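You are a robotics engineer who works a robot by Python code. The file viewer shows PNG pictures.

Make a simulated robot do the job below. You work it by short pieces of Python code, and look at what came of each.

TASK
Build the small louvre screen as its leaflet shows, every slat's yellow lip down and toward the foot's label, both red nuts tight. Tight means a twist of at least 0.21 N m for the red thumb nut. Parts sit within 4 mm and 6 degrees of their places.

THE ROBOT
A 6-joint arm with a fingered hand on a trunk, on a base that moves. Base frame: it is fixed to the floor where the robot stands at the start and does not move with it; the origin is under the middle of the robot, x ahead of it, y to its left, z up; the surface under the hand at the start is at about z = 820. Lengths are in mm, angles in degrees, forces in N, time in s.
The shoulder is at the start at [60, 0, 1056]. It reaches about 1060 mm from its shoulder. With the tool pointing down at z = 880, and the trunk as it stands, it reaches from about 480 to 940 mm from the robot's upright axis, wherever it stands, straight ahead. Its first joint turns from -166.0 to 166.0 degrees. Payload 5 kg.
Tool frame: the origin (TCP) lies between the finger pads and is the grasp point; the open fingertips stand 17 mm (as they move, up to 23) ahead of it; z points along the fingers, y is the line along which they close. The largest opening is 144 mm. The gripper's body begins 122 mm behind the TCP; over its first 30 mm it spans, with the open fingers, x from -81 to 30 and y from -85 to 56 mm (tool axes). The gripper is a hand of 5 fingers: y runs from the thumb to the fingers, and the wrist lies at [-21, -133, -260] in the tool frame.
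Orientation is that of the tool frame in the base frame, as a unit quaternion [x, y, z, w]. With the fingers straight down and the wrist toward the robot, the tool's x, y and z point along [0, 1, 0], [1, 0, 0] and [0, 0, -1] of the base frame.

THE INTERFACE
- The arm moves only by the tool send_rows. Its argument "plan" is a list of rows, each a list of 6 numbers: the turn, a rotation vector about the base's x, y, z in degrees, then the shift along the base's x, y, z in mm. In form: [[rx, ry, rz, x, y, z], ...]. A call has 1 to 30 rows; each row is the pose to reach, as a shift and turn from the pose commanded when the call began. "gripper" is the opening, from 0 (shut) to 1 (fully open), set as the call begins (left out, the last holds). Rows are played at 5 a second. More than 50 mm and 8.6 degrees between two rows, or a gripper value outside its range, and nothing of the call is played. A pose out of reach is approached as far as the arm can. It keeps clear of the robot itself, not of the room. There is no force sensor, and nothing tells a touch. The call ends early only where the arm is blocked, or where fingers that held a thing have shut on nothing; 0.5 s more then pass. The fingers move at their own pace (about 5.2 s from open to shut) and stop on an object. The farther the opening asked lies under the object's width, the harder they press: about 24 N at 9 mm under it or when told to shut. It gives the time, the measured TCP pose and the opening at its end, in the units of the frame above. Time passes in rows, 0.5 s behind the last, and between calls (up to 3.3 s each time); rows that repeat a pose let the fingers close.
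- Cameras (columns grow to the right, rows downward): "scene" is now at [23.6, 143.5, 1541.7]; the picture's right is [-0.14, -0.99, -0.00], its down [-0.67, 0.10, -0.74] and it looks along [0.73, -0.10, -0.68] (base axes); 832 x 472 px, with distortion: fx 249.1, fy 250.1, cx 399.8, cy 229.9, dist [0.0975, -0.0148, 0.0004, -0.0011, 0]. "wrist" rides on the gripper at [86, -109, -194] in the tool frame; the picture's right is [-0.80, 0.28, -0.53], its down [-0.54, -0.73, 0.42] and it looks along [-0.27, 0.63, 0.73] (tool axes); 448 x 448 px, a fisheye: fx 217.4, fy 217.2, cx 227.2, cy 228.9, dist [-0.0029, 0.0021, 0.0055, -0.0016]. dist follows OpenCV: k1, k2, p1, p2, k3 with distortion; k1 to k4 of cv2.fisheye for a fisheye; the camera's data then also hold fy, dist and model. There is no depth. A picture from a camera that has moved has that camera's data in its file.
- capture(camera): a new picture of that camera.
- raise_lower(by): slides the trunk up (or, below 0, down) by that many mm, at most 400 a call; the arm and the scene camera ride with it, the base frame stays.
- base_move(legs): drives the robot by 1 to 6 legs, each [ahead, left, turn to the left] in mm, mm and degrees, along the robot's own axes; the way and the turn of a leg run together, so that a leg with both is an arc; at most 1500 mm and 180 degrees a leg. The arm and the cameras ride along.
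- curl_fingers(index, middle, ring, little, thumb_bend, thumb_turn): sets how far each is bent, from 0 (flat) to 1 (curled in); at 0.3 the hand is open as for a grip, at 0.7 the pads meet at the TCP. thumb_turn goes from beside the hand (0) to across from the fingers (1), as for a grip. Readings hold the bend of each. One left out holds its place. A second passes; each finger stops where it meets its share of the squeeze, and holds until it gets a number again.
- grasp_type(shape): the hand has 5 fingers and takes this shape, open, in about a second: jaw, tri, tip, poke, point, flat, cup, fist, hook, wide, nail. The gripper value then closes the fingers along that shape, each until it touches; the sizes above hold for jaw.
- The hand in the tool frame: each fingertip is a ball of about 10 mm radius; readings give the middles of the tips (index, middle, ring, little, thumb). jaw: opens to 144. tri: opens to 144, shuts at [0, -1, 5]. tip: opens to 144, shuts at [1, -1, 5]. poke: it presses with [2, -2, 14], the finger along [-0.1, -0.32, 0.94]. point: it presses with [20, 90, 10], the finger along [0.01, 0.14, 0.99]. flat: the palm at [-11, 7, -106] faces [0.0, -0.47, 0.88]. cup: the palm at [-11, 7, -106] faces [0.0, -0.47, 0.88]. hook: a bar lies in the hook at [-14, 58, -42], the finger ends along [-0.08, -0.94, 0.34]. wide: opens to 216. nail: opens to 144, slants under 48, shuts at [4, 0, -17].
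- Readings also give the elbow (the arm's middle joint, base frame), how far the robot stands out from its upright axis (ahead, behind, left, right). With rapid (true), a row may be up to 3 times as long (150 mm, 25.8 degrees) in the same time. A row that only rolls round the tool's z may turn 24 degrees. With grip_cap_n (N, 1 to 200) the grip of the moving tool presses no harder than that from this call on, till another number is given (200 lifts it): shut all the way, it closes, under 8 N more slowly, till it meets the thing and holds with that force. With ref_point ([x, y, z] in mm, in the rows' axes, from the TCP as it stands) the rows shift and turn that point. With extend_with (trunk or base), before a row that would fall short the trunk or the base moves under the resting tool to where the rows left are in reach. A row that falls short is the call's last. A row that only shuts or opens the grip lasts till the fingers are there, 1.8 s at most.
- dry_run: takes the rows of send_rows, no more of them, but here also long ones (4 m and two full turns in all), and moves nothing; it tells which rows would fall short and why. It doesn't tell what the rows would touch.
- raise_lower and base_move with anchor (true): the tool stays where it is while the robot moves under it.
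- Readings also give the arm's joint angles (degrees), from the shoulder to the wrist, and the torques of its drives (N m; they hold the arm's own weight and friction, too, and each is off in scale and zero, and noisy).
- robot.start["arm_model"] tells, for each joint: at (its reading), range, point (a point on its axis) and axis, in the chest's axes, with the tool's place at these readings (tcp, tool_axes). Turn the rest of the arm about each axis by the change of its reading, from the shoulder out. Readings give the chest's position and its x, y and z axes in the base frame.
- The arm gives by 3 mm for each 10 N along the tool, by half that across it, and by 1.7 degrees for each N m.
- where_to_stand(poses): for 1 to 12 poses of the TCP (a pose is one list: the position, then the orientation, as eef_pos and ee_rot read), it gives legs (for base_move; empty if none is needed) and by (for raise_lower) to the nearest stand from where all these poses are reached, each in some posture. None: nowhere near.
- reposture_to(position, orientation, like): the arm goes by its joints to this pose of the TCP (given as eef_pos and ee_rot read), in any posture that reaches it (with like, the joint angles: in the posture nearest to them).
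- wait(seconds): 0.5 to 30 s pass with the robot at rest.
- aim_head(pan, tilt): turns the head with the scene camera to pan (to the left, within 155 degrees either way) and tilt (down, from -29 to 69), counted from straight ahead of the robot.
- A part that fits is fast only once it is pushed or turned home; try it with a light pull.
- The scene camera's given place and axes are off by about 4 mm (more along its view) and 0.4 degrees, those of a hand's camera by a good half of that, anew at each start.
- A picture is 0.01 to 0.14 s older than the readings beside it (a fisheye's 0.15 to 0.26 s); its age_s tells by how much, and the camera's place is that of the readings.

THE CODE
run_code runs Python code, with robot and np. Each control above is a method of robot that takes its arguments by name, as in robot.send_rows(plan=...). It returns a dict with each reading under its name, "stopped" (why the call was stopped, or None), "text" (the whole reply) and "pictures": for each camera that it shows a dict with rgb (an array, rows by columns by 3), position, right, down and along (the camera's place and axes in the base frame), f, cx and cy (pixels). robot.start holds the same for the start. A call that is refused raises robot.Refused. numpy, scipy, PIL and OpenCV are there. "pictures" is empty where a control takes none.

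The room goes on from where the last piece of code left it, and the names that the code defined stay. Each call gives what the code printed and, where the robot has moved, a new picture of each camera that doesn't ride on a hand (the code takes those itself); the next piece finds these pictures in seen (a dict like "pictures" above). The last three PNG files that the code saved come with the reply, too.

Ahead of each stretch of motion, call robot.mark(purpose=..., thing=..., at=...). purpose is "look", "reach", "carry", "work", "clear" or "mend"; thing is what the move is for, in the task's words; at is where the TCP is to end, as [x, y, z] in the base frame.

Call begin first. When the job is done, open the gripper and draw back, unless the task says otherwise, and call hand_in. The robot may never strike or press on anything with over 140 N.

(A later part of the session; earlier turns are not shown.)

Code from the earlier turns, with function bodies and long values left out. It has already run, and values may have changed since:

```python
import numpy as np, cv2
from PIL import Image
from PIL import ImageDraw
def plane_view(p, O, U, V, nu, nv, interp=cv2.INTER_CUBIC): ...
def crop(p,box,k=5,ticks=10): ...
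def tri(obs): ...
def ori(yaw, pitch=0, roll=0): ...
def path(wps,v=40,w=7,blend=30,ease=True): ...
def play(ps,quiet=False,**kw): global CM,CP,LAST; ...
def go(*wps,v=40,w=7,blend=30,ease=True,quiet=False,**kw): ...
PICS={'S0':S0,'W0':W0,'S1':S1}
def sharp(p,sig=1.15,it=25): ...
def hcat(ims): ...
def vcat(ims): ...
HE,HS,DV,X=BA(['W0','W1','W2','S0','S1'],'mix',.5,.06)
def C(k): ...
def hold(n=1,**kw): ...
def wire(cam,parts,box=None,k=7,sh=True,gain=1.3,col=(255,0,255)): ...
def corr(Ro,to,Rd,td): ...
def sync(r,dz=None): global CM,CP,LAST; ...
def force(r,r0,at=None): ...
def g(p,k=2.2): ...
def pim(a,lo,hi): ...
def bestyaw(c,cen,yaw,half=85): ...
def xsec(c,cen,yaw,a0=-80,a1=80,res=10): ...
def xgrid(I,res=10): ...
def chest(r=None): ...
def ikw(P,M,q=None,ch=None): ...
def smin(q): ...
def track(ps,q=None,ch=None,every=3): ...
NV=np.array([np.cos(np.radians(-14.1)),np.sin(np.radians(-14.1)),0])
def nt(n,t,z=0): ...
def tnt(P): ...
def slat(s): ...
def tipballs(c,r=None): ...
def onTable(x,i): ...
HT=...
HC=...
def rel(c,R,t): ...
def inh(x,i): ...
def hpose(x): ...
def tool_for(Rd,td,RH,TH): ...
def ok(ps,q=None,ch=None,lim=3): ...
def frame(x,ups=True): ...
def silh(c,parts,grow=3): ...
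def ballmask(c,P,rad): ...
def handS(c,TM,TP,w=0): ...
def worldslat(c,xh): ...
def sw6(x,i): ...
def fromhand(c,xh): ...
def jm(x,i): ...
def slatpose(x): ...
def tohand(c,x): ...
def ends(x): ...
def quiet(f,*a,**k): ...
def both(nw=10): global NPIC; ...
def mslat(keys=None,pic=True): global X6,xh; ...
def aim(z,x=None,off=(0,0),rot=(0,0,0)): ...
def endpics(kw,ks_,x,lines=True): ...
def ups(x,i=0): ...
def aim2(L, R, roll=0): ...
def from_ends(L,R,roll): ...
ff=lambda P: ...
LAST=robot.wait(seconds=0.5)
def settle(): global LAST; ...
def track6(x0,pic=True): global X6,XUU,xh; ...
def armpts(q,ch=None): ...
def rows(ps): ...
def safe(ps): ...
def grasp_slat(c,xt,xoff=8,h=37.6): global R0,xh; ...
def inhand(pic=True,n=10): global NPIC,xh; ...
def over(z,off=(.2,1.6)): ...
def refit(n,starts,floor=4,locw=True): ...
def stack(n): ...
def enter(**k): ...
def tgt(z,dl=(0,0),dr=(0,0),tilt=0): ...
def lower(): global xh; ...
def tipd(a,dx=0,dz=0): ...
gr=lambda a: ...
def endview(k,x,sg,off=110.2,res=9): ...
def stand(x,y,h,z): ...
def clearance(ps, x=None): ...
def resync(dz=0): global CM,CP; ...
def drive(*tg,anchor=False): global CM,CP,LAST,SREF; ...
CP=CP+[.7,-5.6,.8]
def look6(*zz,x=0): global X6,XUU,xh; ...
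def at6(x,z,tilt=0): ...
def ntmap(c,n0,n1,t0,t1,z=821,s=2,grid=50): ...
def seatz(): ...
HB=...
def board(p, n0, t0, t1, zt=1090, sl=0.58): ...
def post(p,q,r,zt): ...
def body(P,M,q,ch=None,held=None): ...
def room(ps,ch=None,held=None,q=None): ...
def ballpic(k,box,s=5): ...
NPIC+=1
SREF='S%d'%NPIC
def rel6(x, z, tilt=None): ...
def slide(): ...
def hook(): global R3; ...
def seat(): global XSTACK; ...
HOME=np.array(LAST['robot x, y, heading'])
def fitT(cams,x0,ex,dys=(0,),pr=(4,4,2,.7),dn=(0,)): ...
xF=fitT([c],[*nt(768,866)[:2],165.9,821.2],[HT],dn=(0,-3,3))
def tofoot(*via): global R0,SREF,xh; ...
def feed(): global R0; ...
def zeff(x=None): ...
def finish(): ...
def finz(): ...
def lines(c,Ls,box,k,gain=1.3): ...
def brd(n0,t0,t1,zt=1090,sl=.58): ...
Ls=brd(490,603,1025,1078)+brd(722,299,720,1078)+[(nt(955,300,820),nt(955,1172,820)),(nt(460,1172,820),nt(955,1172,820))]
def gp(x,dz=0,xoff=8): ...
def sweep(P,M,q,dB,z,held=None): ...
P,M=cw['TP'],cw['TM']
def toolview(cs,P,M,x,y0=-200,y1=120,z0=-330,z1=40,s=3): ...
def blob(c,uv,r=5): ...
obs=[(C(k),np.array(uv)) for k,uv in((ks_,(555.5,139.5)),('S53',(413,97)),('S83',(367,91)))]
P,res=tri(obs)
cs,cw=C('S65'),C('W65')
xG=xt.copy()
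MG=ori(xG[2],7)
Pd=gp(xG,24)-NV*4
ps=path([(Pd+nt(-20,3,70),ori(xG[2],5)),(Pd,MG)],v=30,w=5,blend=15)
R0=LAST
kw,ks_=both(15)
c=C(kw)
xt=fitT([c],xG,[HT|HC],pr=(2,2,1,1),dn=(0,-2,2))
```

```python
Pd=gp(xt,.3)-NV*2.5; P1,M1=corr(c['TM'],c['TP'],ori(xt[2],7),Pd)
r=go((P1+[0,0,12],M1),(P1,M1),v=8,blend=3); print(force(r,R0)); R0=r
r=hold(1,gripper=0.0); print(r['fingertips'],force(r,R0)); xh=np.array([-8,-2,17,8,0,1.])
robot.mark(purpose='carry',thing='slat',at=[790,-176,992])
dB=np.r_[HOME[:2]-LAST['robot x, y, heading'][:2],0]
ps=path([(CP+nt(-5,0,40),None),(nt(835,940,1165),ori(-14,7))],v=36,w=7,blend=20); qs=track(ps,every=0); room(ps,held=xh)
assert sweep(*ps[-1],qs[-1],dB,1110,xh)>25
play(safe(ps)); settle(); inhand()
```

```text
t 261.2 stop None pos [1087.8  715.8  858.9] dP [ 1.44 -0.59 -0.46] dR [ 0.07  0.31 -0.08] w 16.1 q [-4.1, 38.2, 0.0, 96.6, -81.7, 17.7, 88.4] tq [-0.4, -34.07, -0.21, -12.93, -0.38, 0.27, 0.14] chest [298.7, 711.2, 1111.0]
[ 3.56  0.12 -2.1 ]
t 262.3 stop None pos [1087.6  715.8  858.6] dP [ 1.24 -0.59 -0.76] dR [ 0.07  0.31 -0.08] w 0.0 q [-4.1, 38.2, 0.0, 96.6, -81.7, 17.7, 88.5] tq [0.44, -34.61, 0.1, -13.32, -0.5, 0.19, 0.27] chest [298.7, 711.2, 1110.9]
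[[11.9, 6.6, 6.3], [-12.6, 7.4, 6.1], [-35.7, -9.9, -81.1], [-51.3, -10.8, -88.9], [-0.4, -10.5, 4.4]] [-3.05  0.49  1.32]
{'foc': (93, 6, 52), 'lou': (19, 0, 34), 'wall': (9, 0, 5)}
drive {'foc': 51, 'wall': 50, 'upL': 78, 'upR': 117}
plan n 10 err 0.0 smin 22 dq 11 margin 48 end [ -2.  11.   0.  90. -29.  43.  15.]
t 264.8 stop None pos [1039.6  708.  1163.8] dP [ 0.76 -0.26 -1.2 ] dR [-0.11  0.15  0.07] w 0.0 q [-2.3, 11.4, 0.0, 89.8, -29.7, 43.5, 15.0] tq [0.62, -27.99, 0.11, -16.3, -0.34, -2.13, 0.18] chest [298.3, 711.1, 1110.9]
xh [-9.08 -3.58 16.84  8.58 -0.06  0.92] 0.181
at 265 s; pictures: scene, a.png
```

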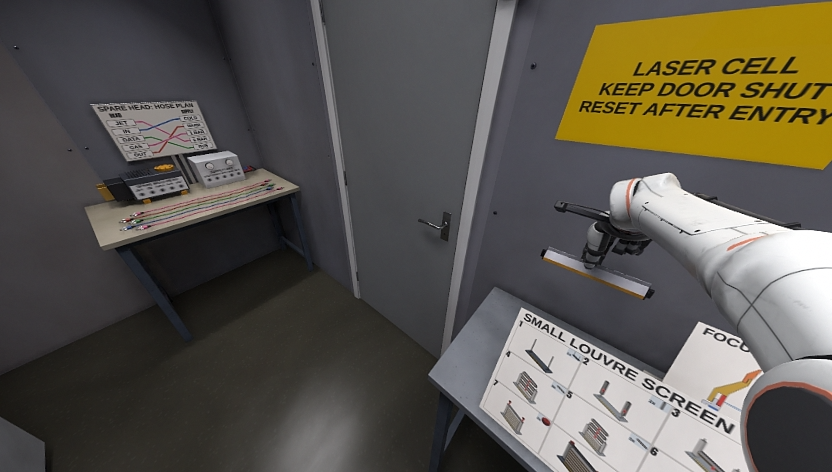

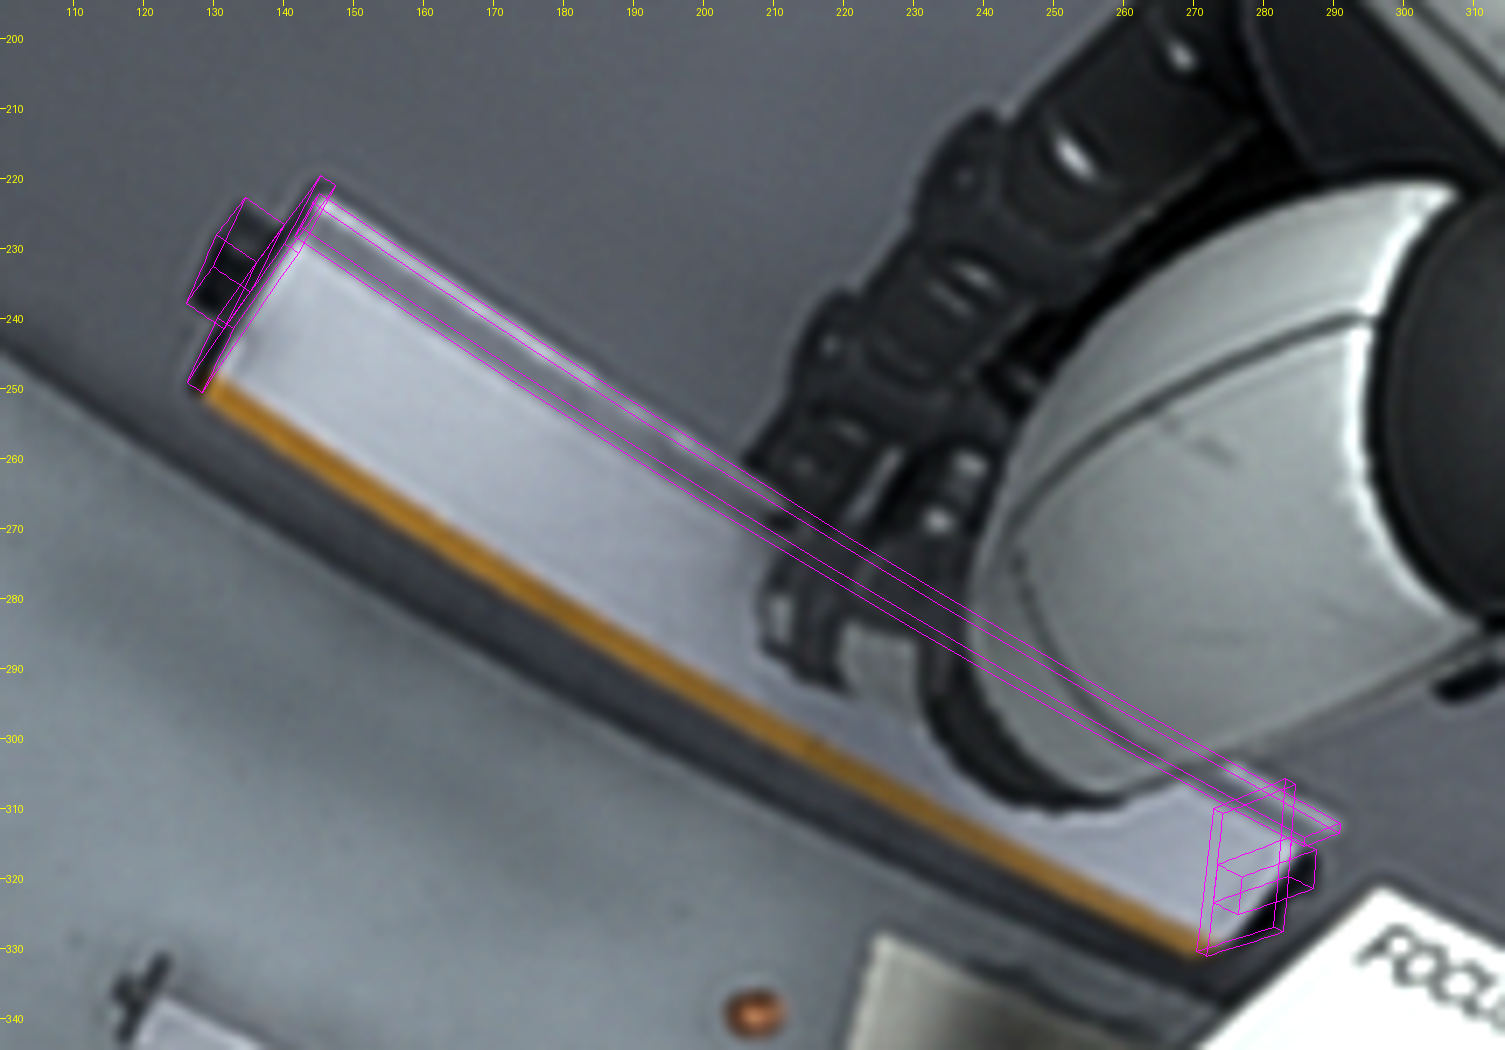

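```python
drive(HOME); settle(); resync()
tofoot()
```

```text
base [40.2, -100.0, 0.4]
t 269.9 stop None pos [ 787.3  -92.5 1164.6] dP [0. 0. 0.] dR [0. 0. 0.] w 0.0 q [-2.3, 11.4, 0.0, 89.9, -29.7, 43.4, 15.1] tq [-0.25, -27.55, 0.01, -16.71, -0.48, -1.95, 0.27] chest [46.6, -97.6, 1110.8]
[71, 49, 27, 13, 6]
{}
Traceback (most recent call last):
  File "code139", line 2, in <module>
    tofoot()
    ~~~~~~^^
  File "code127", line 10, in tofoot
    ps=path([*via,(Po,Mo),(Pq,Mq)],v=40,w=7,blend=20); cl=clearance(ps); print(cl); o=room(ps[:-5],held=xh); assert min(cl[:-2])>9 and min(v[0] for v in o.values())>9
                                                                                                                                       ~~~^^^^^^^^^^^^^^^^^^^^^^^^^^
ValueError: min() iterable argument is empty
at 270 s; pictures: scene
```

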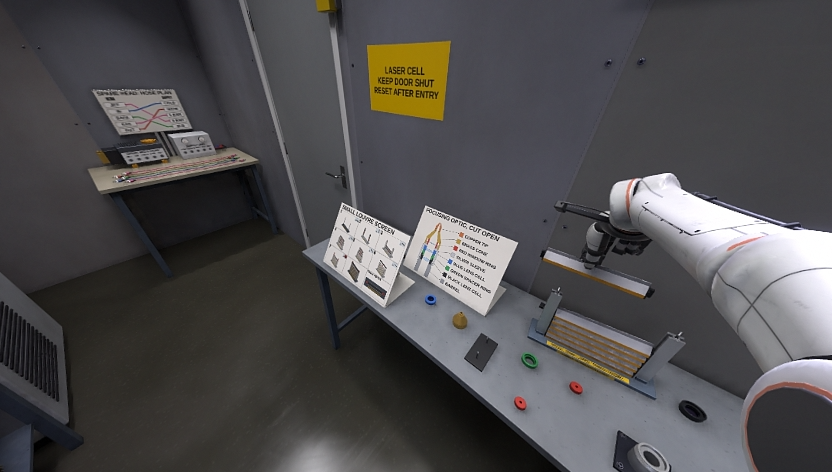

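```python
def tofoot(*via,v=30):
    global R0,SREF
    Po,Mo=over(42); Pq,Mq=over(8)
    ps=path([*via,(Po,Mo),(Pq,Mq)],v=v,w=7,blend=15); cl=clearance(ps); print(cl); o=room(ps); assert min(cl[:-3])>9 and min(v[0] for v in o.values())>9
    play(safe(ps)); settle(); R0=LAST; SREF=None
    track6(from_ends((.2,1.6,8),(.2,1.6,8),0)); SREF='S%d'%NPIC; print(DV[SREF])
tofoot()
```

```text
[73, 56, 38, 21, 13, 6]
{'wall': (76, 5, 6), 'upL': (89, 5, 0), 'upR': (98, 5, 12)}
plan n 6 err 0.0 smin 32 dq 12 margin 47 end [ 10.  15.   0. 100.   7.  23. -22.]
t 272.1 stop None pos [ 789.7 -177.  1062.1] dP [-0.03 -0.02 -1.06] dR [-0.04  0.06  0.04] w 0.0 q [10.1, 15.5, 0.0, 99.8, 7.1, 22.7, -22.0] tq [-0.13, -29.71, -0.09, -16.28, 0.47, -1.99, 0.28] chest [46.7, -98.1, 1110.9]
87 [ 1.07 -1.87  6.8 ] [0.94 5.63 8.01] roll 0.5 ups [-0.35  0.06  0.52  0.61  0.41 -2.06] cost 2908 dv [ 0.05 -1.4  -0.69  0.12 -0.06 -0.01]
xh [-8.56 -3.54 16.56  8.08 -0.51 -0.32]
[-0.28  0.59  0.29  0.04 -0.03 -0.08]
at 273 s; pictures: scene, b.png
```

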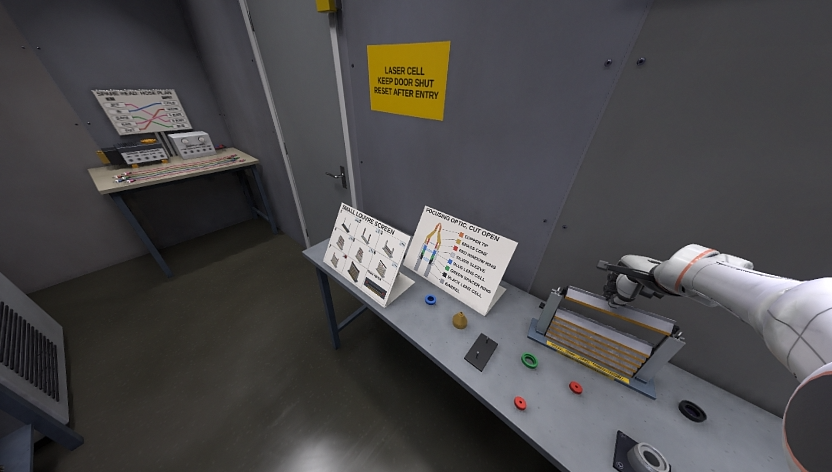

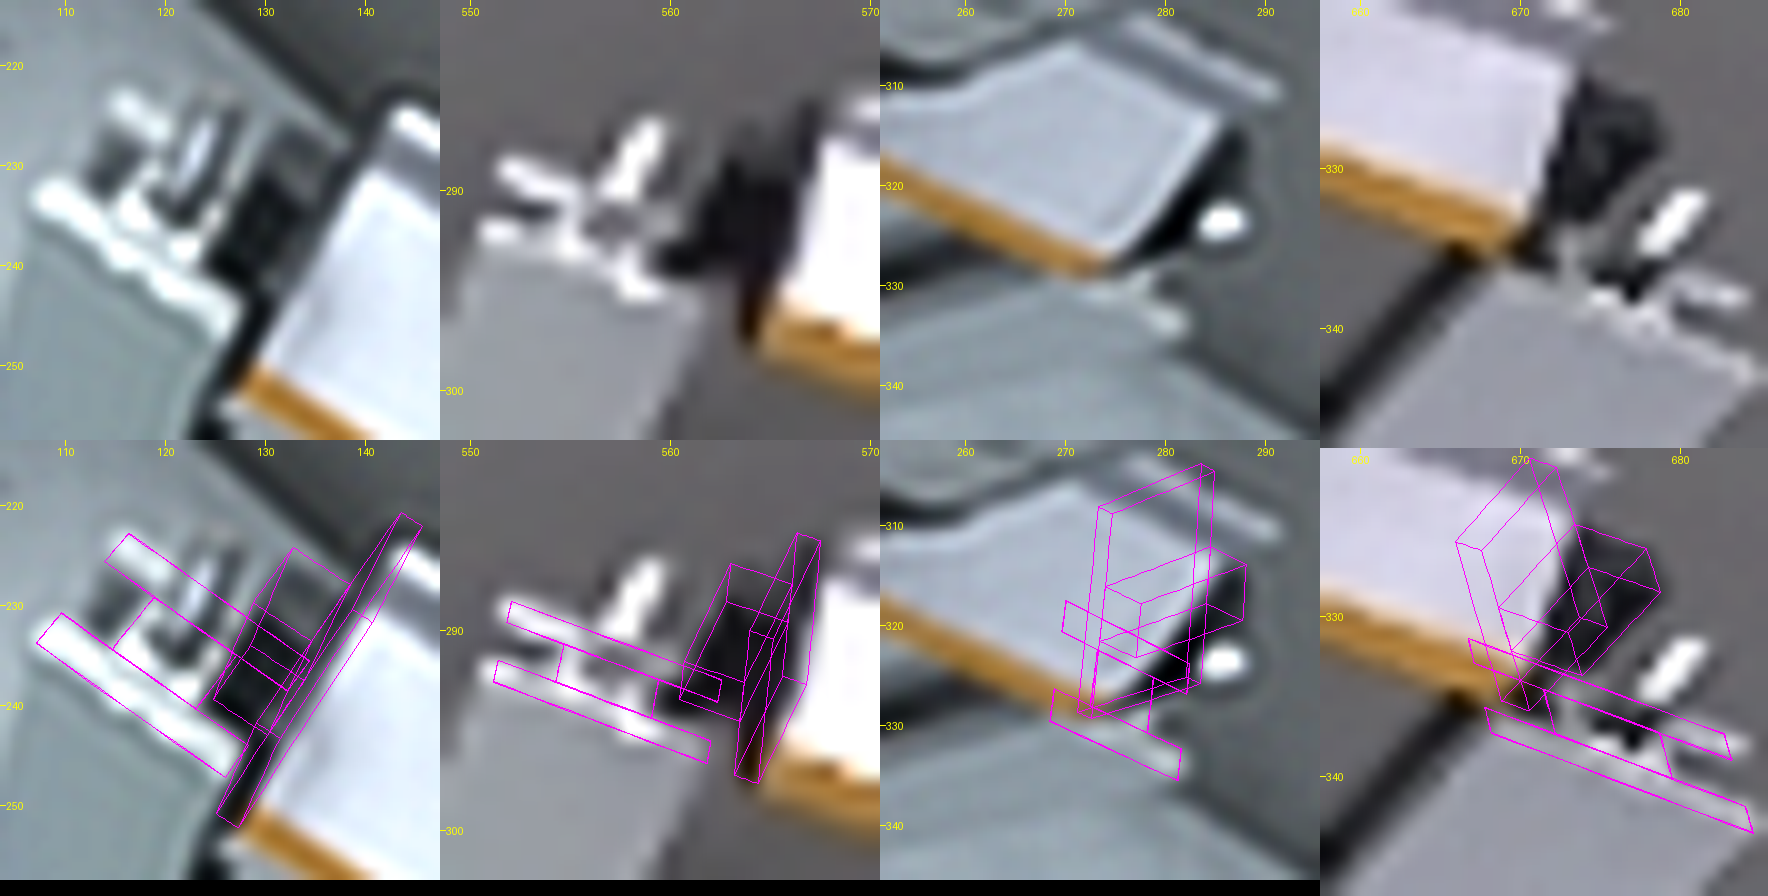

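```python
print('in',feed())
```

```text
t 273.5 stop None pos [ 790.5 -177.4 1061.5] dP [ 0.16 -0.91  0.19] dR [ 0.32 -0.25  0.17] w 0.0 q [9.7, 15.7, 0.0, 99.7, 3.3, 22.8, -16.5] tq [0.2, -29.84, 0.11, -16.15, 0.38, -2.0, 0.26] chest [46.6, -98.1, 1110.9]
88 [0.64 2.68 5.66] [0.64 1.42 5.43] roll -0.1 ups [ 0.01  0.16  0.39  0.6   0.19 -2.31] cost 3019 dv [-0.32 -1.75 -0.33  0.32 -0.08 -0.03]
xh [-8.41 -3.22 17.1   8.28 -0.84  0.11]
t 275.1 stop None pos [ 790.8 -177.1 1053.6] dP [ 0.87 -0.93  0.35] dR [ 0.39 -0.05 -0.09] w 0.0 q [9.6, 16.1, 0.0, 100.2, 4.0, 21.7, -16.6] tq [0.27, -29.7, 0.03, -15.63, 0.51, -2.15, 0.12] chest [46.7, -98.1, 1110.8]
[-0.6  -0.3   0.38]
89 [-0.06  2.78 -2.39] [-0.06  1.93 -2.98] roll -0.0 ups [-0.3   0.13  0.61  0.34  0.29 -1.83] cost 2815 dv [ 0.65 -1.33 -0.62  0.15 -0.03  0.1 ]
xh [-8.51 -3.38 16.95  8.12 -0.61  0.01]
in True
at 276 s; pictures: scene, b.png
```

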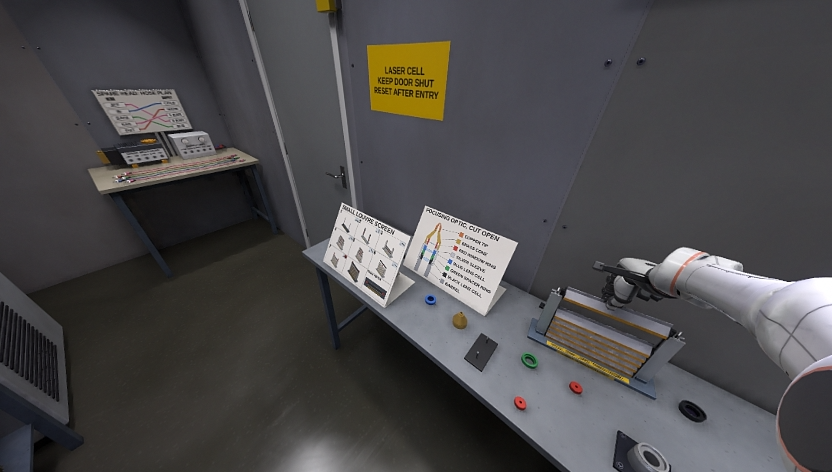

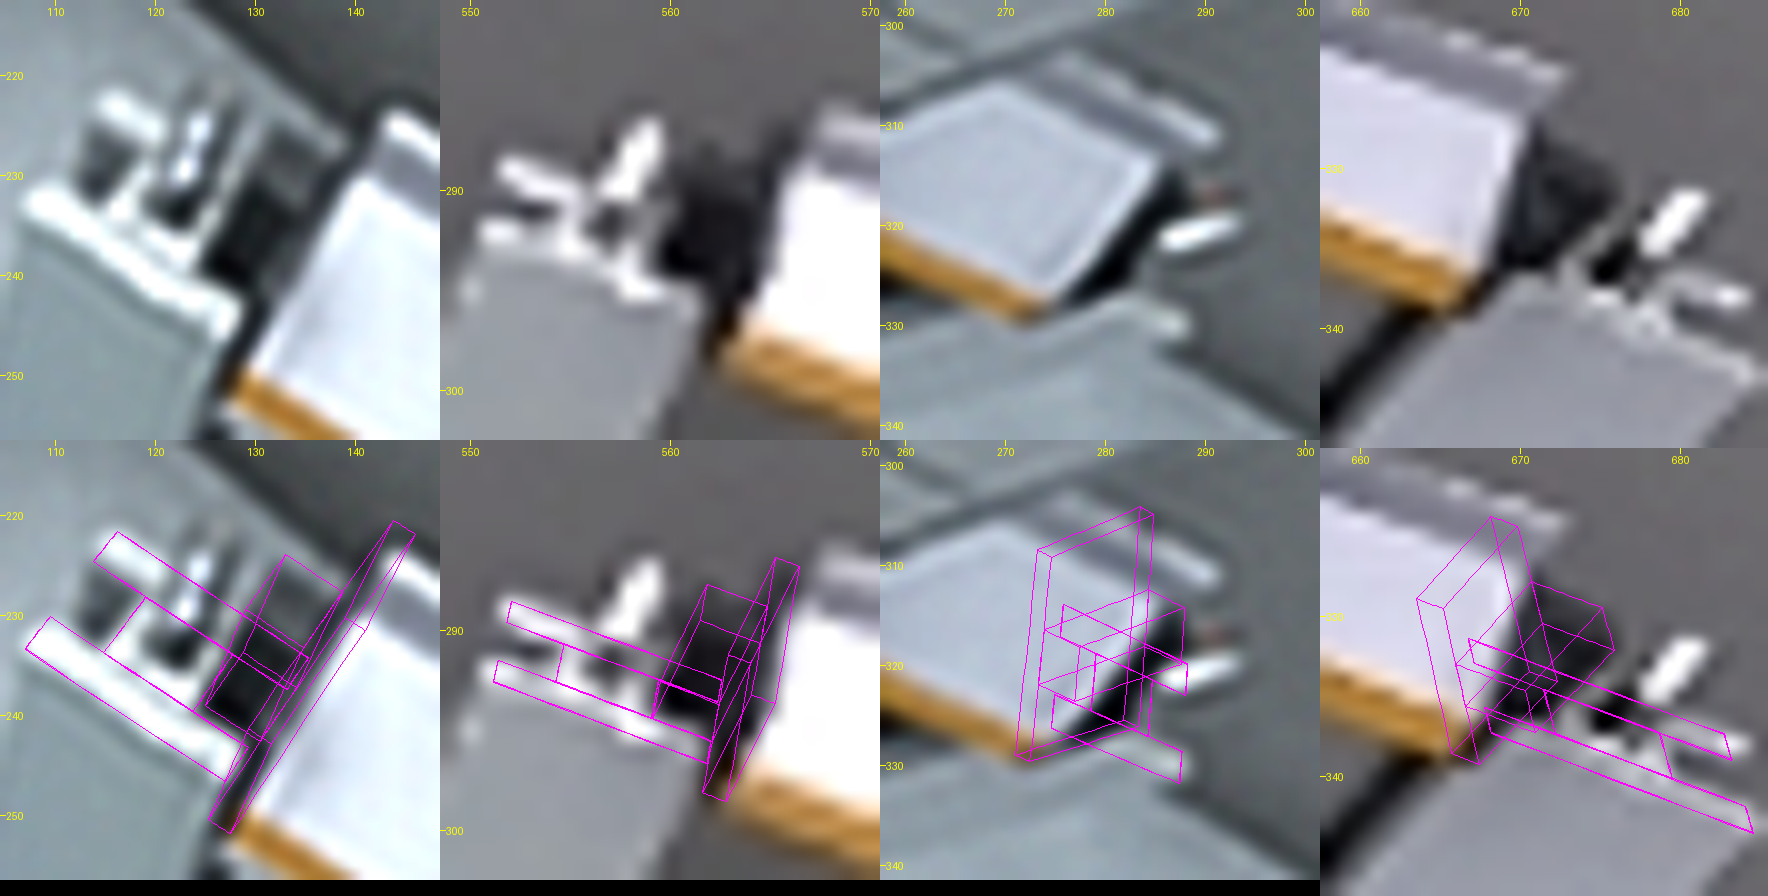

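```python
finish()
```

```text
t 277.1 stop None pos [ 790.2 -177.6 1008.1] dP [ 0.29 -1.28  1.36] dR [ 0.16 -0.2  -0.03] w 0.0 q [9.5, 19.0, 0.0, 103.3, 8.5, 14.6, -17.9] tq [0.84, -29.56, 0.19, -14.73, 0.42, -2.1, 0.15] chest [46.8, -98.1, 1110.8]
[0.61 0.26 0.02]
90 [  0.13   1.89 -48.36] [  0.13   2.61 -48.62] roll 0.5 ups [-0.15  0.09  0.73  0.35  0.63 -0.62] cost 3278 dv [ 0.64 -1.23 -1.06  0.16  0.06 -0.06]
xh [-8.3  -3.48 16.37  7.67 -0.21 -0.39]
zeff-fin [-0.3 -0.3]
d -0.9007931199157255 dx 1.2706704087388587
t 279.1 stop None pos [ 791.8 -175.1 1003.9] dP [ 1.56 -2.03  0.26] dR [ 0.04 -0.15 -0.08] w 0.0 q [8.9, 19.3, 0.0, 103.2, 4.2, 14.3, -13.7] tq [-1.93, -28.81, 0.08, -14.55, 0.69, -1.87, 0.35] chest [45.7, -98.4, 1111.0]
[-0.82 -3.13  1.27]
91 [ -1.06   1.74 -52.15] [ -1.07   3.48 -50.59] roll 0.6 ups [-0.14  0.03  1.02  0.24  0.71 -0.9 ] cost 3277 dv [ 0.42 -2.3  -0.68  0.1   0.17  0.04]
91 [ -1.07   1.76 -52.21] [ -1.08   3.42 -50.56] roll 0.6 ups [-0.17  0.03  1.01  0.26  0.7  -0.88] cost 3268 dv [ 0.42 -2.3  -0.68  0.1   0.17  0.04]
xh [-8.59 -3.45 16.35  7.45  0.01 -0.58]
zeff-fin [-4.24 -1.92]
passed True
t 280.8 stop None pos [ 789.8 -174.7  992.2] dP [-0.32 -0.44  1.28] dR [ 0.04 -0.15 -0.08] w 0.0 q [8.9, 20.1, 0.0, 103.9, 6.2, 12.6, -14.8] tq [-1.39, -27.36, -0.07, -12.5, 0.49, -1.25, 0.21] chest [45.5, -98.4, 1111.1]
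seat force [-0.52 -2.65  4.72]
92 [ -1.3    0.82 -61.97] [ -1.31   2.32 -63.03] roll 0.0 ups [-0.1   0.06  0.53  0.13  0.59 -1.57] cost 3521 dv [ 0.4  -1.44 -0.01  0.16  0.07  0.07]
xh [-8.6  -3.62 16.06  8.07  0.62 -0.52]
zeff-seat [0.34 0.18]
seated True
at 281 s; pictures: scene, a.png
```

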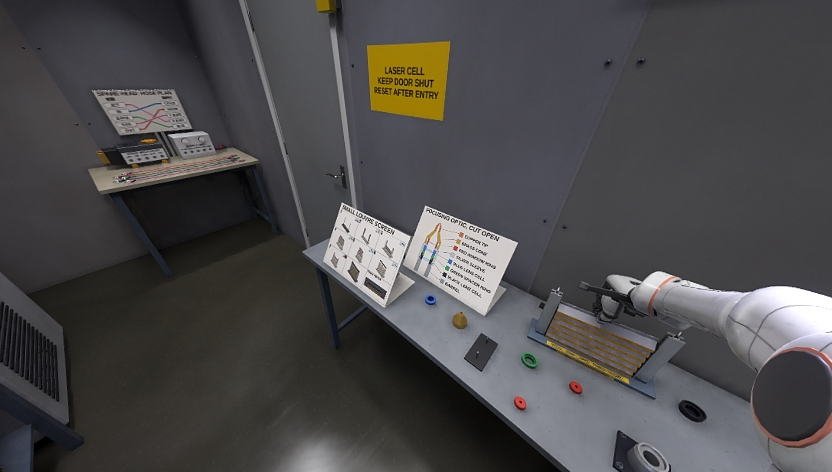

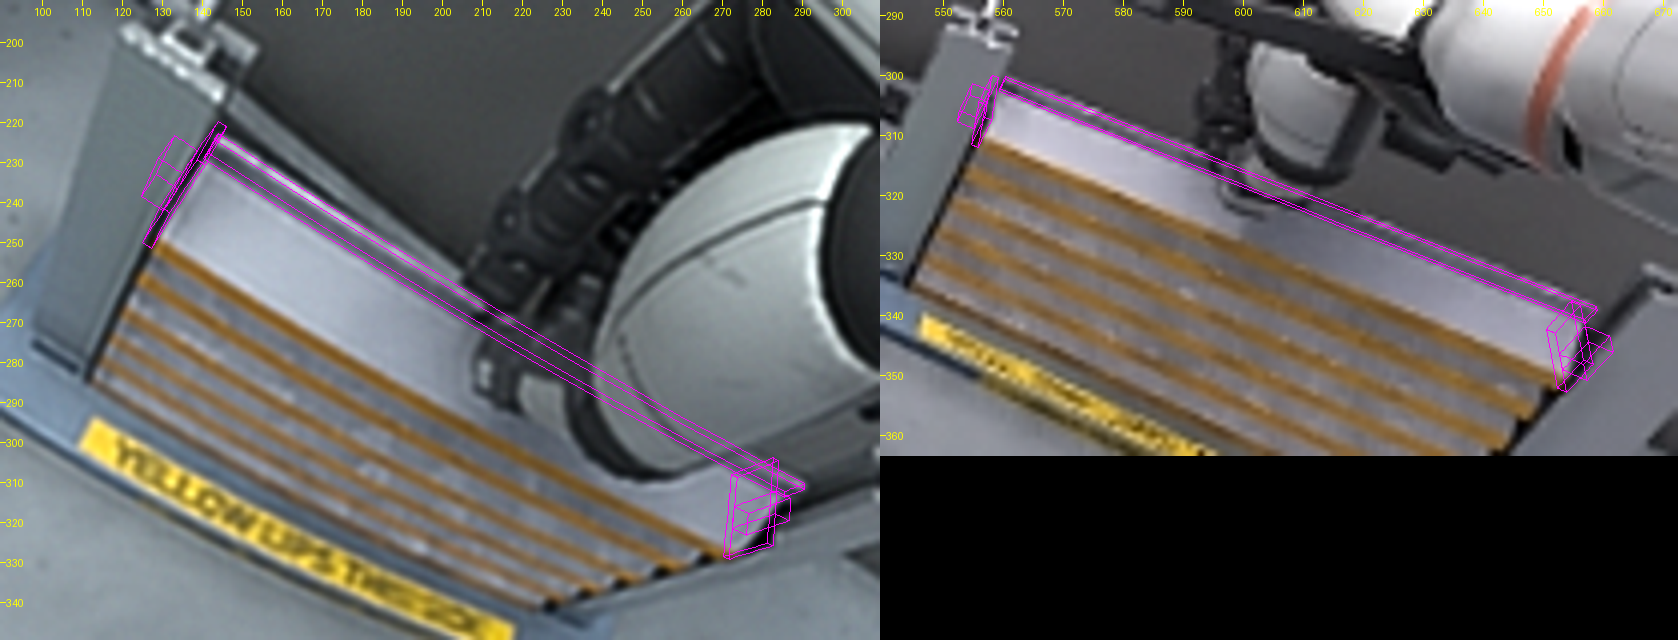

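```python
RC=nt(925,35,825)
L=[]
for k,p in PICS.items():
    if k[0]=='W' and k[1:].isdigit():
        d=np.array(p['position'])-RC; L.append((round(np.linalg.norm(d)),k,tnt(d).round(),round(d[2])))
L.sort(key=lambda a:a[0]); print([(l[1],l[0],*l[2],l[3]) for l in L[:60]])
vcat([ntmap(g(sharp(C(k)),2),860,990,-140,220,s=4,z=826) for k in('W9','W41')]).save('a.png')
vcat([ntmap(g(C(k),1.6),700,1000,-600,350,s=1.6,z=821) for k in('S3','S30')]).save('b.png')
```

```text
[('W42', 328, np.float64(-208.0), np.float64(-60.0), 246), ('W43', 334, np.float64(-213.0), np.float64(-59.0), 251), ('W41', 354, np.float64(-260.0), np.float64(91.0), 223), ('W52', 365, np.float64(-263.0), np.float64(68.0), 244), ('W49', 368, np.float64(-261.0), np.float64(62.0), 252), ('W46', 369, np.float64(-260.0), np.float64(52.0), 257), ('W47', 369, np.float64(-260.0), np.float64(52.0), 257), ('W48', 370, np.float64(-260.0), np.float64(53.0), 258), ('W51', 370, np.float64(-261.0), np.float64(67.0), 254), ('W50', 371, np.float64(-262.0), np.float64(65.0), 254), ('W62', 382, np.float64(-262.0), np.float64(59.0), 271), ('W59', 390, np.float64(-262.0), np.float64(56.0), 283), ('W61', 391, np.float64(-263.0), np.float64(60.0), 282), ('W60', 392, np.float64(-263.0), np.float64(59.0), 285), ('W58', 395, np.float64(-268.0), np.float64(54.0), 286), ('W72', 401, np.float64(-273.0), np.float64(51.0), 290), ('W71', 408, np.float64(-273.0), np.float64(51.0), 298), ('W70', 410, np.float64(-272.0), np.float64(45.0), 303), ('W65', 416, np.float64(-204.0), np.float64(272.0), 240), ('W64', 418, np.float64(-126.0), np.float64(315.0), 244), ('W83', 419, np.float64(-273.0), np.float64(47.0), 314), ('W63', 425, np.float64(-117.0), np.float64(320.0), 255), ('W81', 426, np.float64(-273.0), np.float64(48.0), 323), ('W82', 426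, np.float64(-272.0), np.float64(48.0), 325), ('W80', 427, np.float64(-272.0), np.float64(45.0), 326), ('W66', 430, np.float64(-203.0), np.float64(271.0), 266), ('W23', 435, np.float64(-216.0), np.float64(-77.0), 370), ('W92', 437, np.float64(-263.0), np.float64(55.0), 344), ('W91', 446, np.float64(-263.0), np.float64(56.0), 355), ('W90', 448, np.float64(-264.0), np.float64(52.0), 359), ('W22', 450, np.float64(-218.0), np.float64(-76.0), 386), ('W40', 454, np.float64(-261.0), np.float64(92.0), 361), ('W9', 480, np.float64(-260.0), np.float64(166.0), 367), ('W79', 483, np.float64(-273.0), np.float64(48.0), 396), ('W45', 484, np.float64(-259.0), np.float64(55.0), 405), ('W69', 484, np.float64(-274.0), np.float64(48.0), 396), ('W78', 484, np.float64(-272.0), np.float64(48.0), 397), ('W89', 486, np.float64(-262.0), np.float64(51.0), 406), ('W57', 487, np.float64(-268.0), np.float64(54.0), 403), ('W35', 488, np.float64(-259.0), np.float64(83.0), 406), ('W36', 488, np.float64(-259.0), np.float64(83.0), 406), ('W39', 488, np.float64(-263.0), np.float64(93.0), 400), ('W37', 489, np.float64(-259.0), np.float64(83.0), 406), ('W77', 490, np.float64(-270.0), np.float64(47.0), 407), ('W38', 491, np.float64(-265.0), np.float64(96.0), 402), ('W8', 492, np.float64(-260.0), np.float64(167.0), 383), ('W68', 492, np.float64(-276.0), np.float64(45.0), 405), ('W33', 493, np.float64(-262.0), np.float64(73.0), 411), ('W67', 493, np.float64(-271.0), np.float64(52.0), 408), ('W88', 493, np.float64(-262.0), np.float64(51.0), 414), ('W34', 494, np.float64(-260.0), np.float64(78.0), 412), ('W56', 494, np.float64(-267.0), np.float64(54.0), 412), ('W87', 494, np.float64(-266.0), np.float64(47.0), 414), ('W32', 495, np.float64(-263.0), np.float64(73.0), 414), ('W44', 495, np.float64(-258.0), np.float64(53.0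), 418), ('W55', 495, np.float64(-258.0), np.float64(49.0), 419), ('W31', 498, np.float64(-254.0), np.float64(77.0), 421), ('W76', 498, np.float64(-274.0), np.float64(45.0), 414), ('W24', 504, np.float64(-217.0), np.float64(-75.0), 449), ('W54', 514, np.float64(-245.0), np.float64(333.0), 305)]
at 281 s; pictures: a.png, b.png
```

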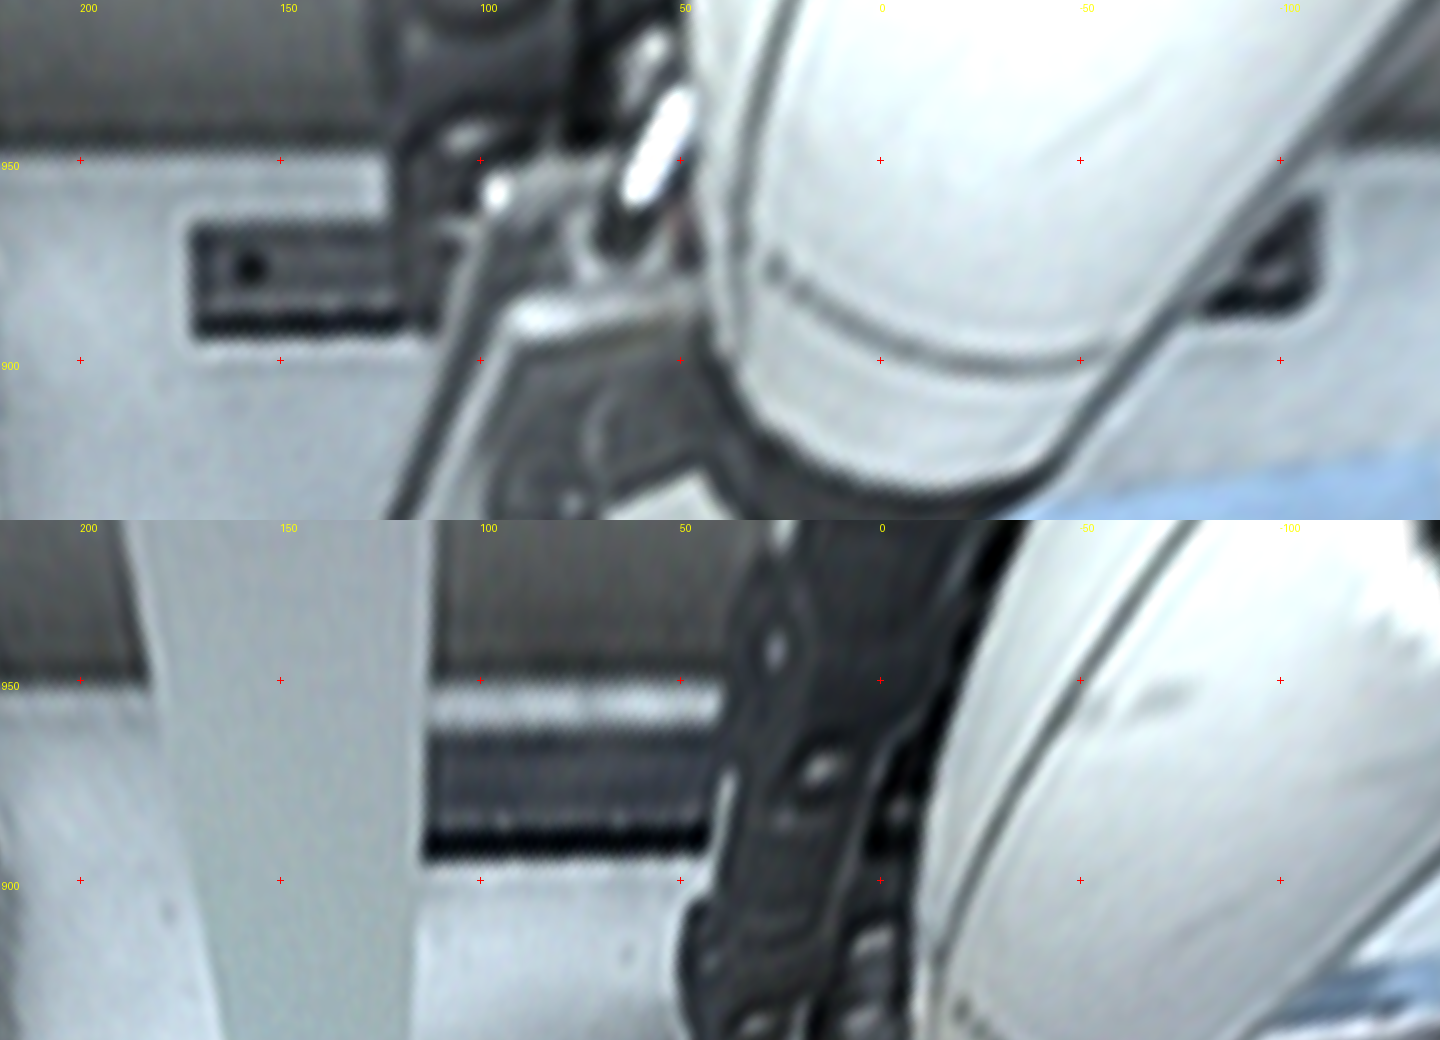

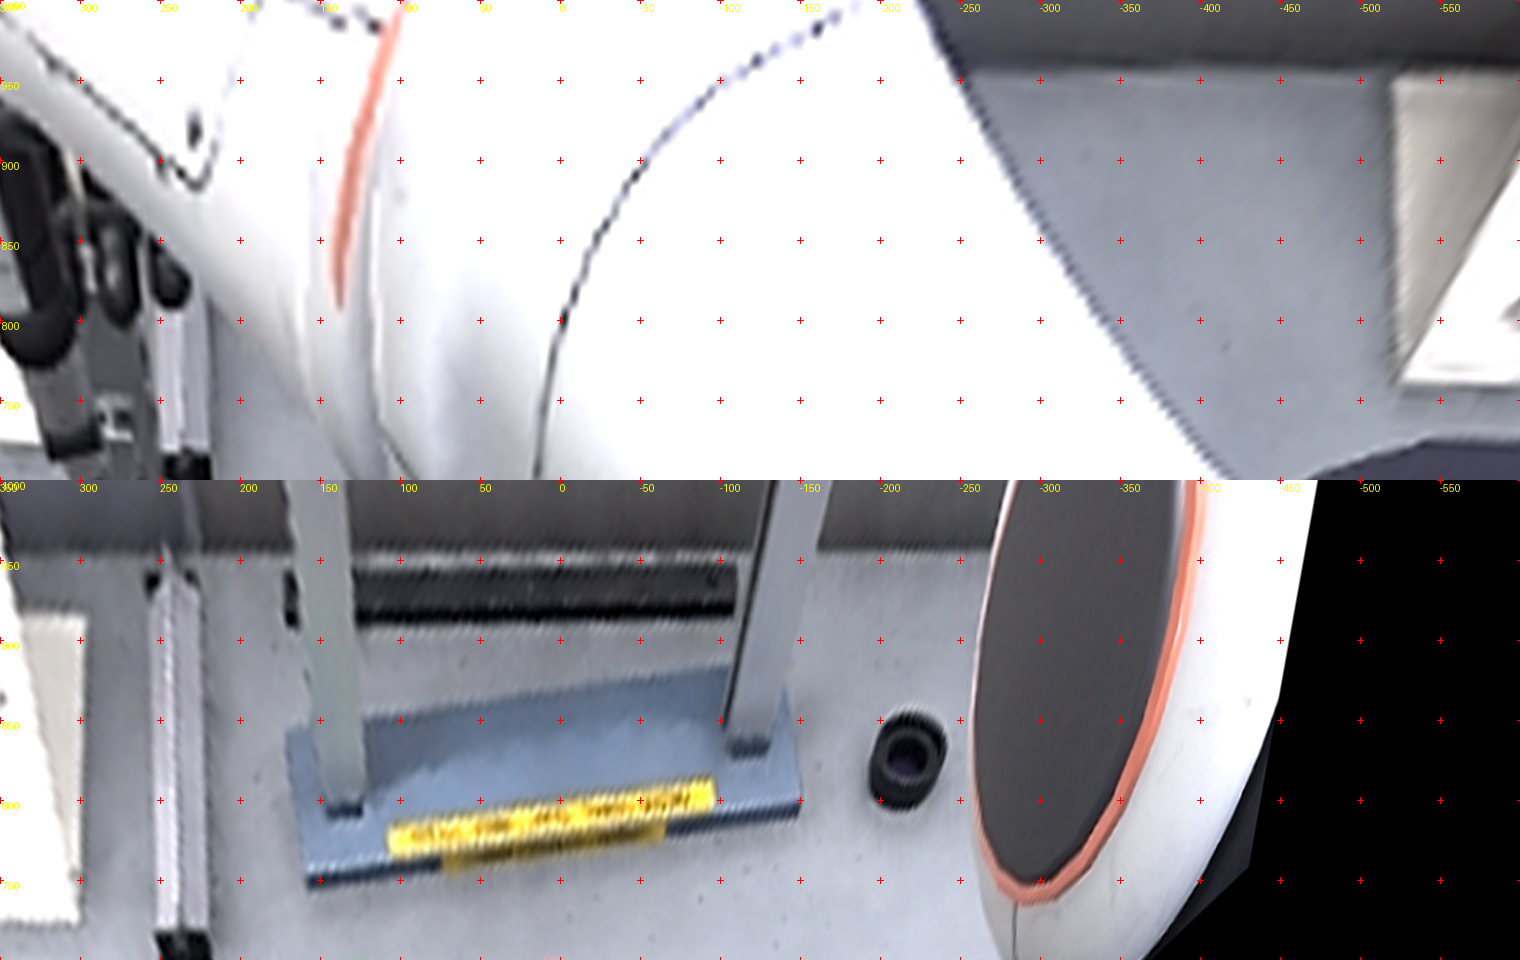

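```python
NS=6
xF=fitT([C('W84'),C('W74'),C('W73')],xF,[HT]*3,pr=(3,3,1,.7))
bF=nt(115,750); dB=bF-np.r_[chest()[0][:2]-[1,.5],0]; MF=ori(xF[2]-360,-5.5)
ch=(chest()[0]+[0,0,68],chest()[1]); sv=CP.copy(); CP=CP+[0,0,68]
ps=path([(CP+[-10,0,15],ori(-8,6)),([640,-130,1075],ori(-60,2)),([580,-130,1060],ori(-130,-2)),(nt(752,862,1055)-dB,MF)],v=40,w=8,blend=30); CP=sv
qs=track(ps,ch=ch,every=3); room(ps,ch=ch); sweep(*ps[-1],qs[-1],dB,1179)
tp=[(gp(xF,z)-NV*z*.08,MF) for z in(190,150,100,50,24,0)]; ok(tp,q=qs[-1],ch=stand(*bF[:2],0,1179)); room(tp,q=qs[-1],ch=stand(*bF[:2],0,1179));
```

```text
[957.89 652.19 165.44 821.5 ] [770.15 865.89] 0.413
0 [ 779. -173. 1070.] [  8.  19.   0. 104.  -5.  17.  -3.] err 0.0 dq 11.0 smin 25
3 [ 715. -154. 1074.] [ -0.  11.   0. 113. -56.  33.  62.] err 0.0 dq 13.0 smin 44
6 [ 651. -134. 1075.] [ -9.   8.   0. 115. -64.  58.  81.] err 0.0 dq 8.0 smin 75
9 [ 623. -130. 1071.] [-12.  12.   0. 110. -64.  77.  91.] err 0.0 dq 6.0 smin 86
12 [ 602. -130. 1066.] [-11.  17.   0. 104. -62.  93. 100.] err 0.0 dq 5.0 smin 84
15 [ 584. -130. 1061.] [ -8.  22.   0.  98. -57. 106. 109.] err 0.0 dq 4.0 smin 78
18 [ 617. -135. 1058.] [ -4.  31.   0.  83. -54. 119. 118.] err 0.0 dq 5.0 smin 65
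21 [ 657. -141. 1056.] [  1.  41.   0.  68. -51. 130. 128.] err 0.0 dq 5.0 smin 50
24 [ 690. -145. 1055.] [  5.  48.   0.  56. -46. 136. 139.] err 0.0 dq 2.0 smin 40
{'wall': (85, 0, 6), 'upL': (89, 0, 0), 'upR': (103, 0, 12)}
drive {'foc': 68, 'lou': 16, 'wall': 43, 'upL': 45, 'upR': 149}
plan n 6 err 0.0 smin 40 dq 7 margin 20 end [  5.  64.   0.  55. -32. 112. 152.]
{'foc': (27, 5, 20), 'lou': (31, 0, 6), 'wall': (21, 5, 34)}
at 281 s; pictures: none, as the robot has not moved
```

```python
robot.mark(purpose='clear',thing='slat',at=[790,-175,1060])
hold(1,gripper=0.15)
r=robot.raise_lower(by=66); sync(r,66)
robot.mark(purpose='reach',thing='slat',at=list(gp(xF)))
ps=path([(CP+[-10,0,15],ori(-8,6)),([640,-130,1075],ori(-60,2)),([590,-130,1075],ori(-130,-2)),(nt(758,864,1090)-dB,MF)],v=40,w=8,blend=30)
qs=track(ps,every=0); room(ps); assert sweep(*ps[-1],qs[-1],dB,1177)>28
play(safe(ps)); drive((bF[0],bF[1],0)); settle(); resync()
kw,ks_=both(12); c=C(kw); xt=fitT([c],xF,[HT],pr=(3,3,1,.7),dn=(0,-3,3)); print(c['TP'],tnt(c['TP']),tnt(armpts(np.array(LAST['joint angles']))[4]))
hcat([wire(c,onTable(xt,0)[1:],k=5),lines(c,Ls,(0,0,448,448),2)]).save('a.png')
```

```text
t 282.8 stop None pos [ 790.  -174.4  991.4] dP [-0.12 -0.14  0.48] dR [ 0.04 -0.15 -0.08] w 22.2 q [8.9, 20.2, 0.0, 104.0, 6.2, 12.5, -14.8] tq [0.37, -29.92, -0.29, -14.74, 0.35, -1.98, 0.21] chest [45.7, -98.1, 1111.1]
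t 284.1 stop None pos [ 790.7 -173.9 1057.5] dP [0.58 0.36 0.58] dR [ 0.04 -0.15 -0.08] w 22.2 q [8.9, 20.2, 0.0, 104.0, 6.1, 12.4, -14.5] tq [-0.02, -29.79, -0.03, -14.01, 0.31, -1.85, 0.29] chest [46.5, -99.1, 1176.8]
{'wall': (80, 24, 34), 'upL': (88, 0, 0), 'upR': (101, 0, 12)}
drive {'foc': 81, 'lou': 43, 'wall': 37, 'upL': 57}
plan n 25 err 0.0 smin 25 dq 31 margin 16 end [  5.  48.   0.  50. -54. 148. 131.]
t 289.7 stop None pos [ 695.5 -145.6 1091.3] dP [-0.4  -0.62  1.3 ] dR [-0.32  0.23 -0.18] w 22.2 q [4.5, 48.4, 0.0, 49.8, -55.1, 148.6, 130.4] tq [0.73, -35.36, 0.38, -11.91, 0.34, 1.23, 0.2] chest [46.8, -98.9, 1176.8]
base [305.9, 704.2, 0.2]
t 294.0 stop None pos [ 954.5  654.2 1091.2] dP [0. 0. 0.] dR [0. 0. 0.] w 22.2 q [4.5, 48.2, 0.0, 50.0, -54.8, 148.3, 130.6] tq [0.89, -35.72, -0.23, -11.76, 0.33, 1.34, 0.22] chest [305.2, 705.1, 1177.4]
[959.05 652.2  165.83 820.41] [771.27 866.19] 0.273
[ 954.81  652.69 1090.18] [767.04 865.63] [875.96 886.37]
at 295 s; pictures: scene, a.png
```

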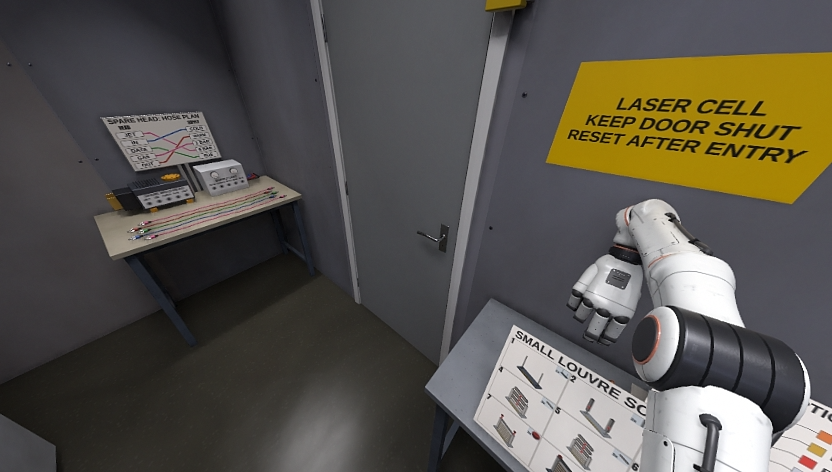

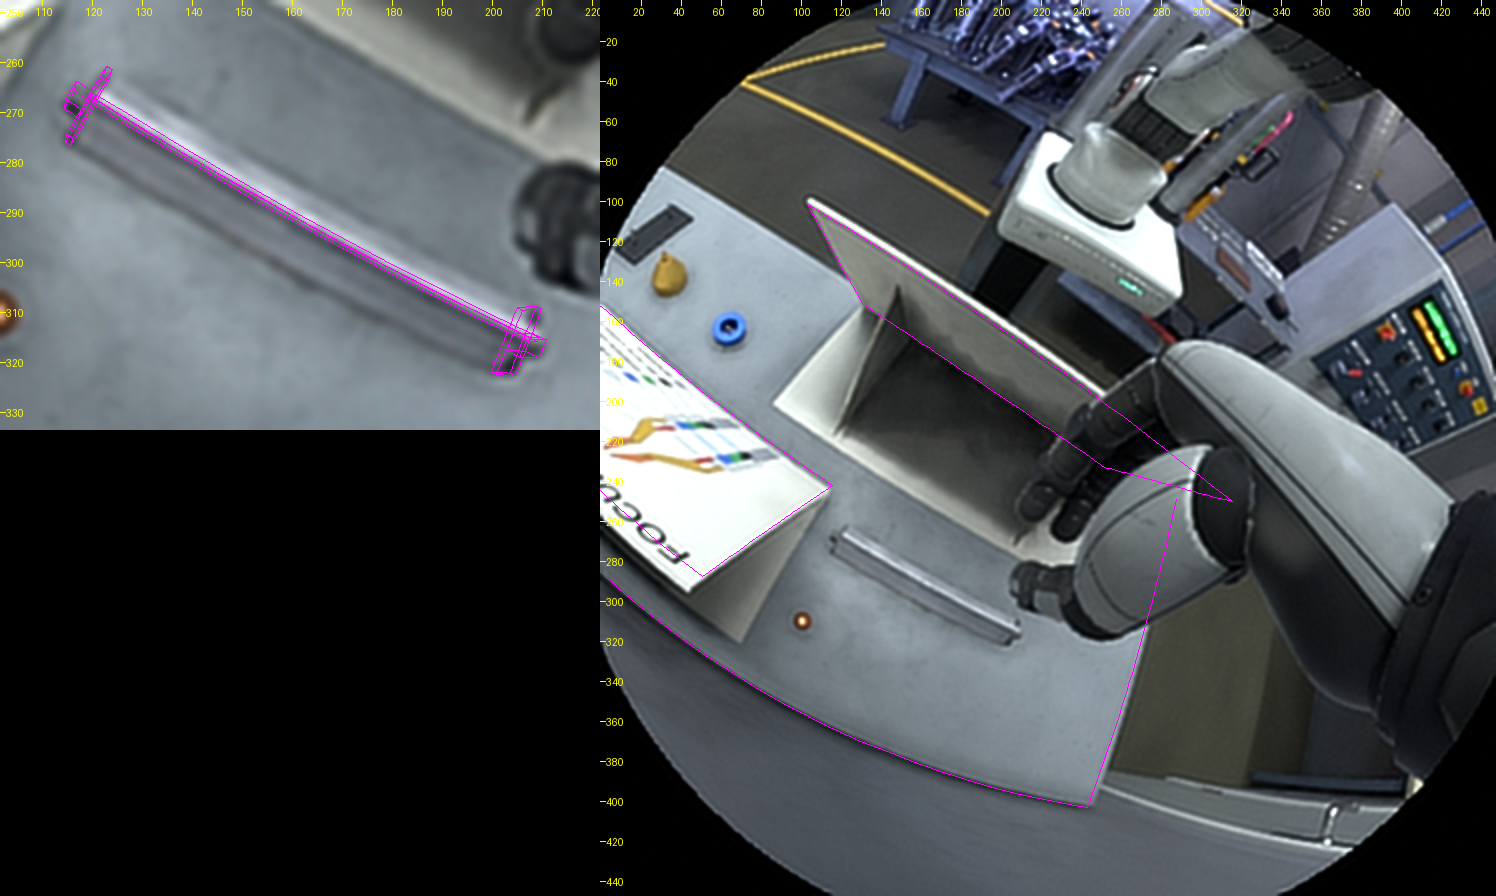

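```python
xF=xt.copy(); MF=ori(xF[2]-360,-5)
ps=path([(gp(xF,24),MF)],v=30); room(ps); play(safe(ps)); settle(); R0=LAST
kw,ks_=both(15); c=C(kw); xt=fitT([c],xF,[HT],pr=(2,2,1,1.5),dn=(0,-2,2)); print(c['TP'],tnt(c['TP']),LAST['fingertips'])
hcat([wire(c,onTable(xt,0),box=(100,210,310,370),k=4),crop(g(sharp(c),2.2),(100,210,310,370),4)]).save('a.png')
```

```text
{'foc': (29, 8, 20), 'lou': (44, 1, 6), 'wall': (17, 7, 34)}
plan n 9 err 0.0 smin 33 dq 6 margin 20 end [  5.  61.   0.  58. -33. 114. 150.]
t 296.7 stop None pos [957.3 644.5 884.7] dP [ 0.79 -0.09  1.7 ] dR [-0.37 -0.02  0.17] w 22.2 q [5.1, 60.5, 0.0, 57.9, -33.1, 114.0, 150.3] tq [0.37, -37.2, 0.13, -10.2, 0.49, 1.7, 0.26] chest [306.1, 703.3, 1177.4]
[957.7  653.3  165.93 821.31] [769.69 866.93] 0.276
[957.18 644.54 883.45] [771.32 858.31] [[13.4, 20.9, 6.3], [-11.5, 21.1, 6.2], [-34.0, -9.8, -78.7], [-51.9, -12.4, -87.9], [0.4, -21.6, 4.2]]
at 297 s; pictures: scene, a.png
```

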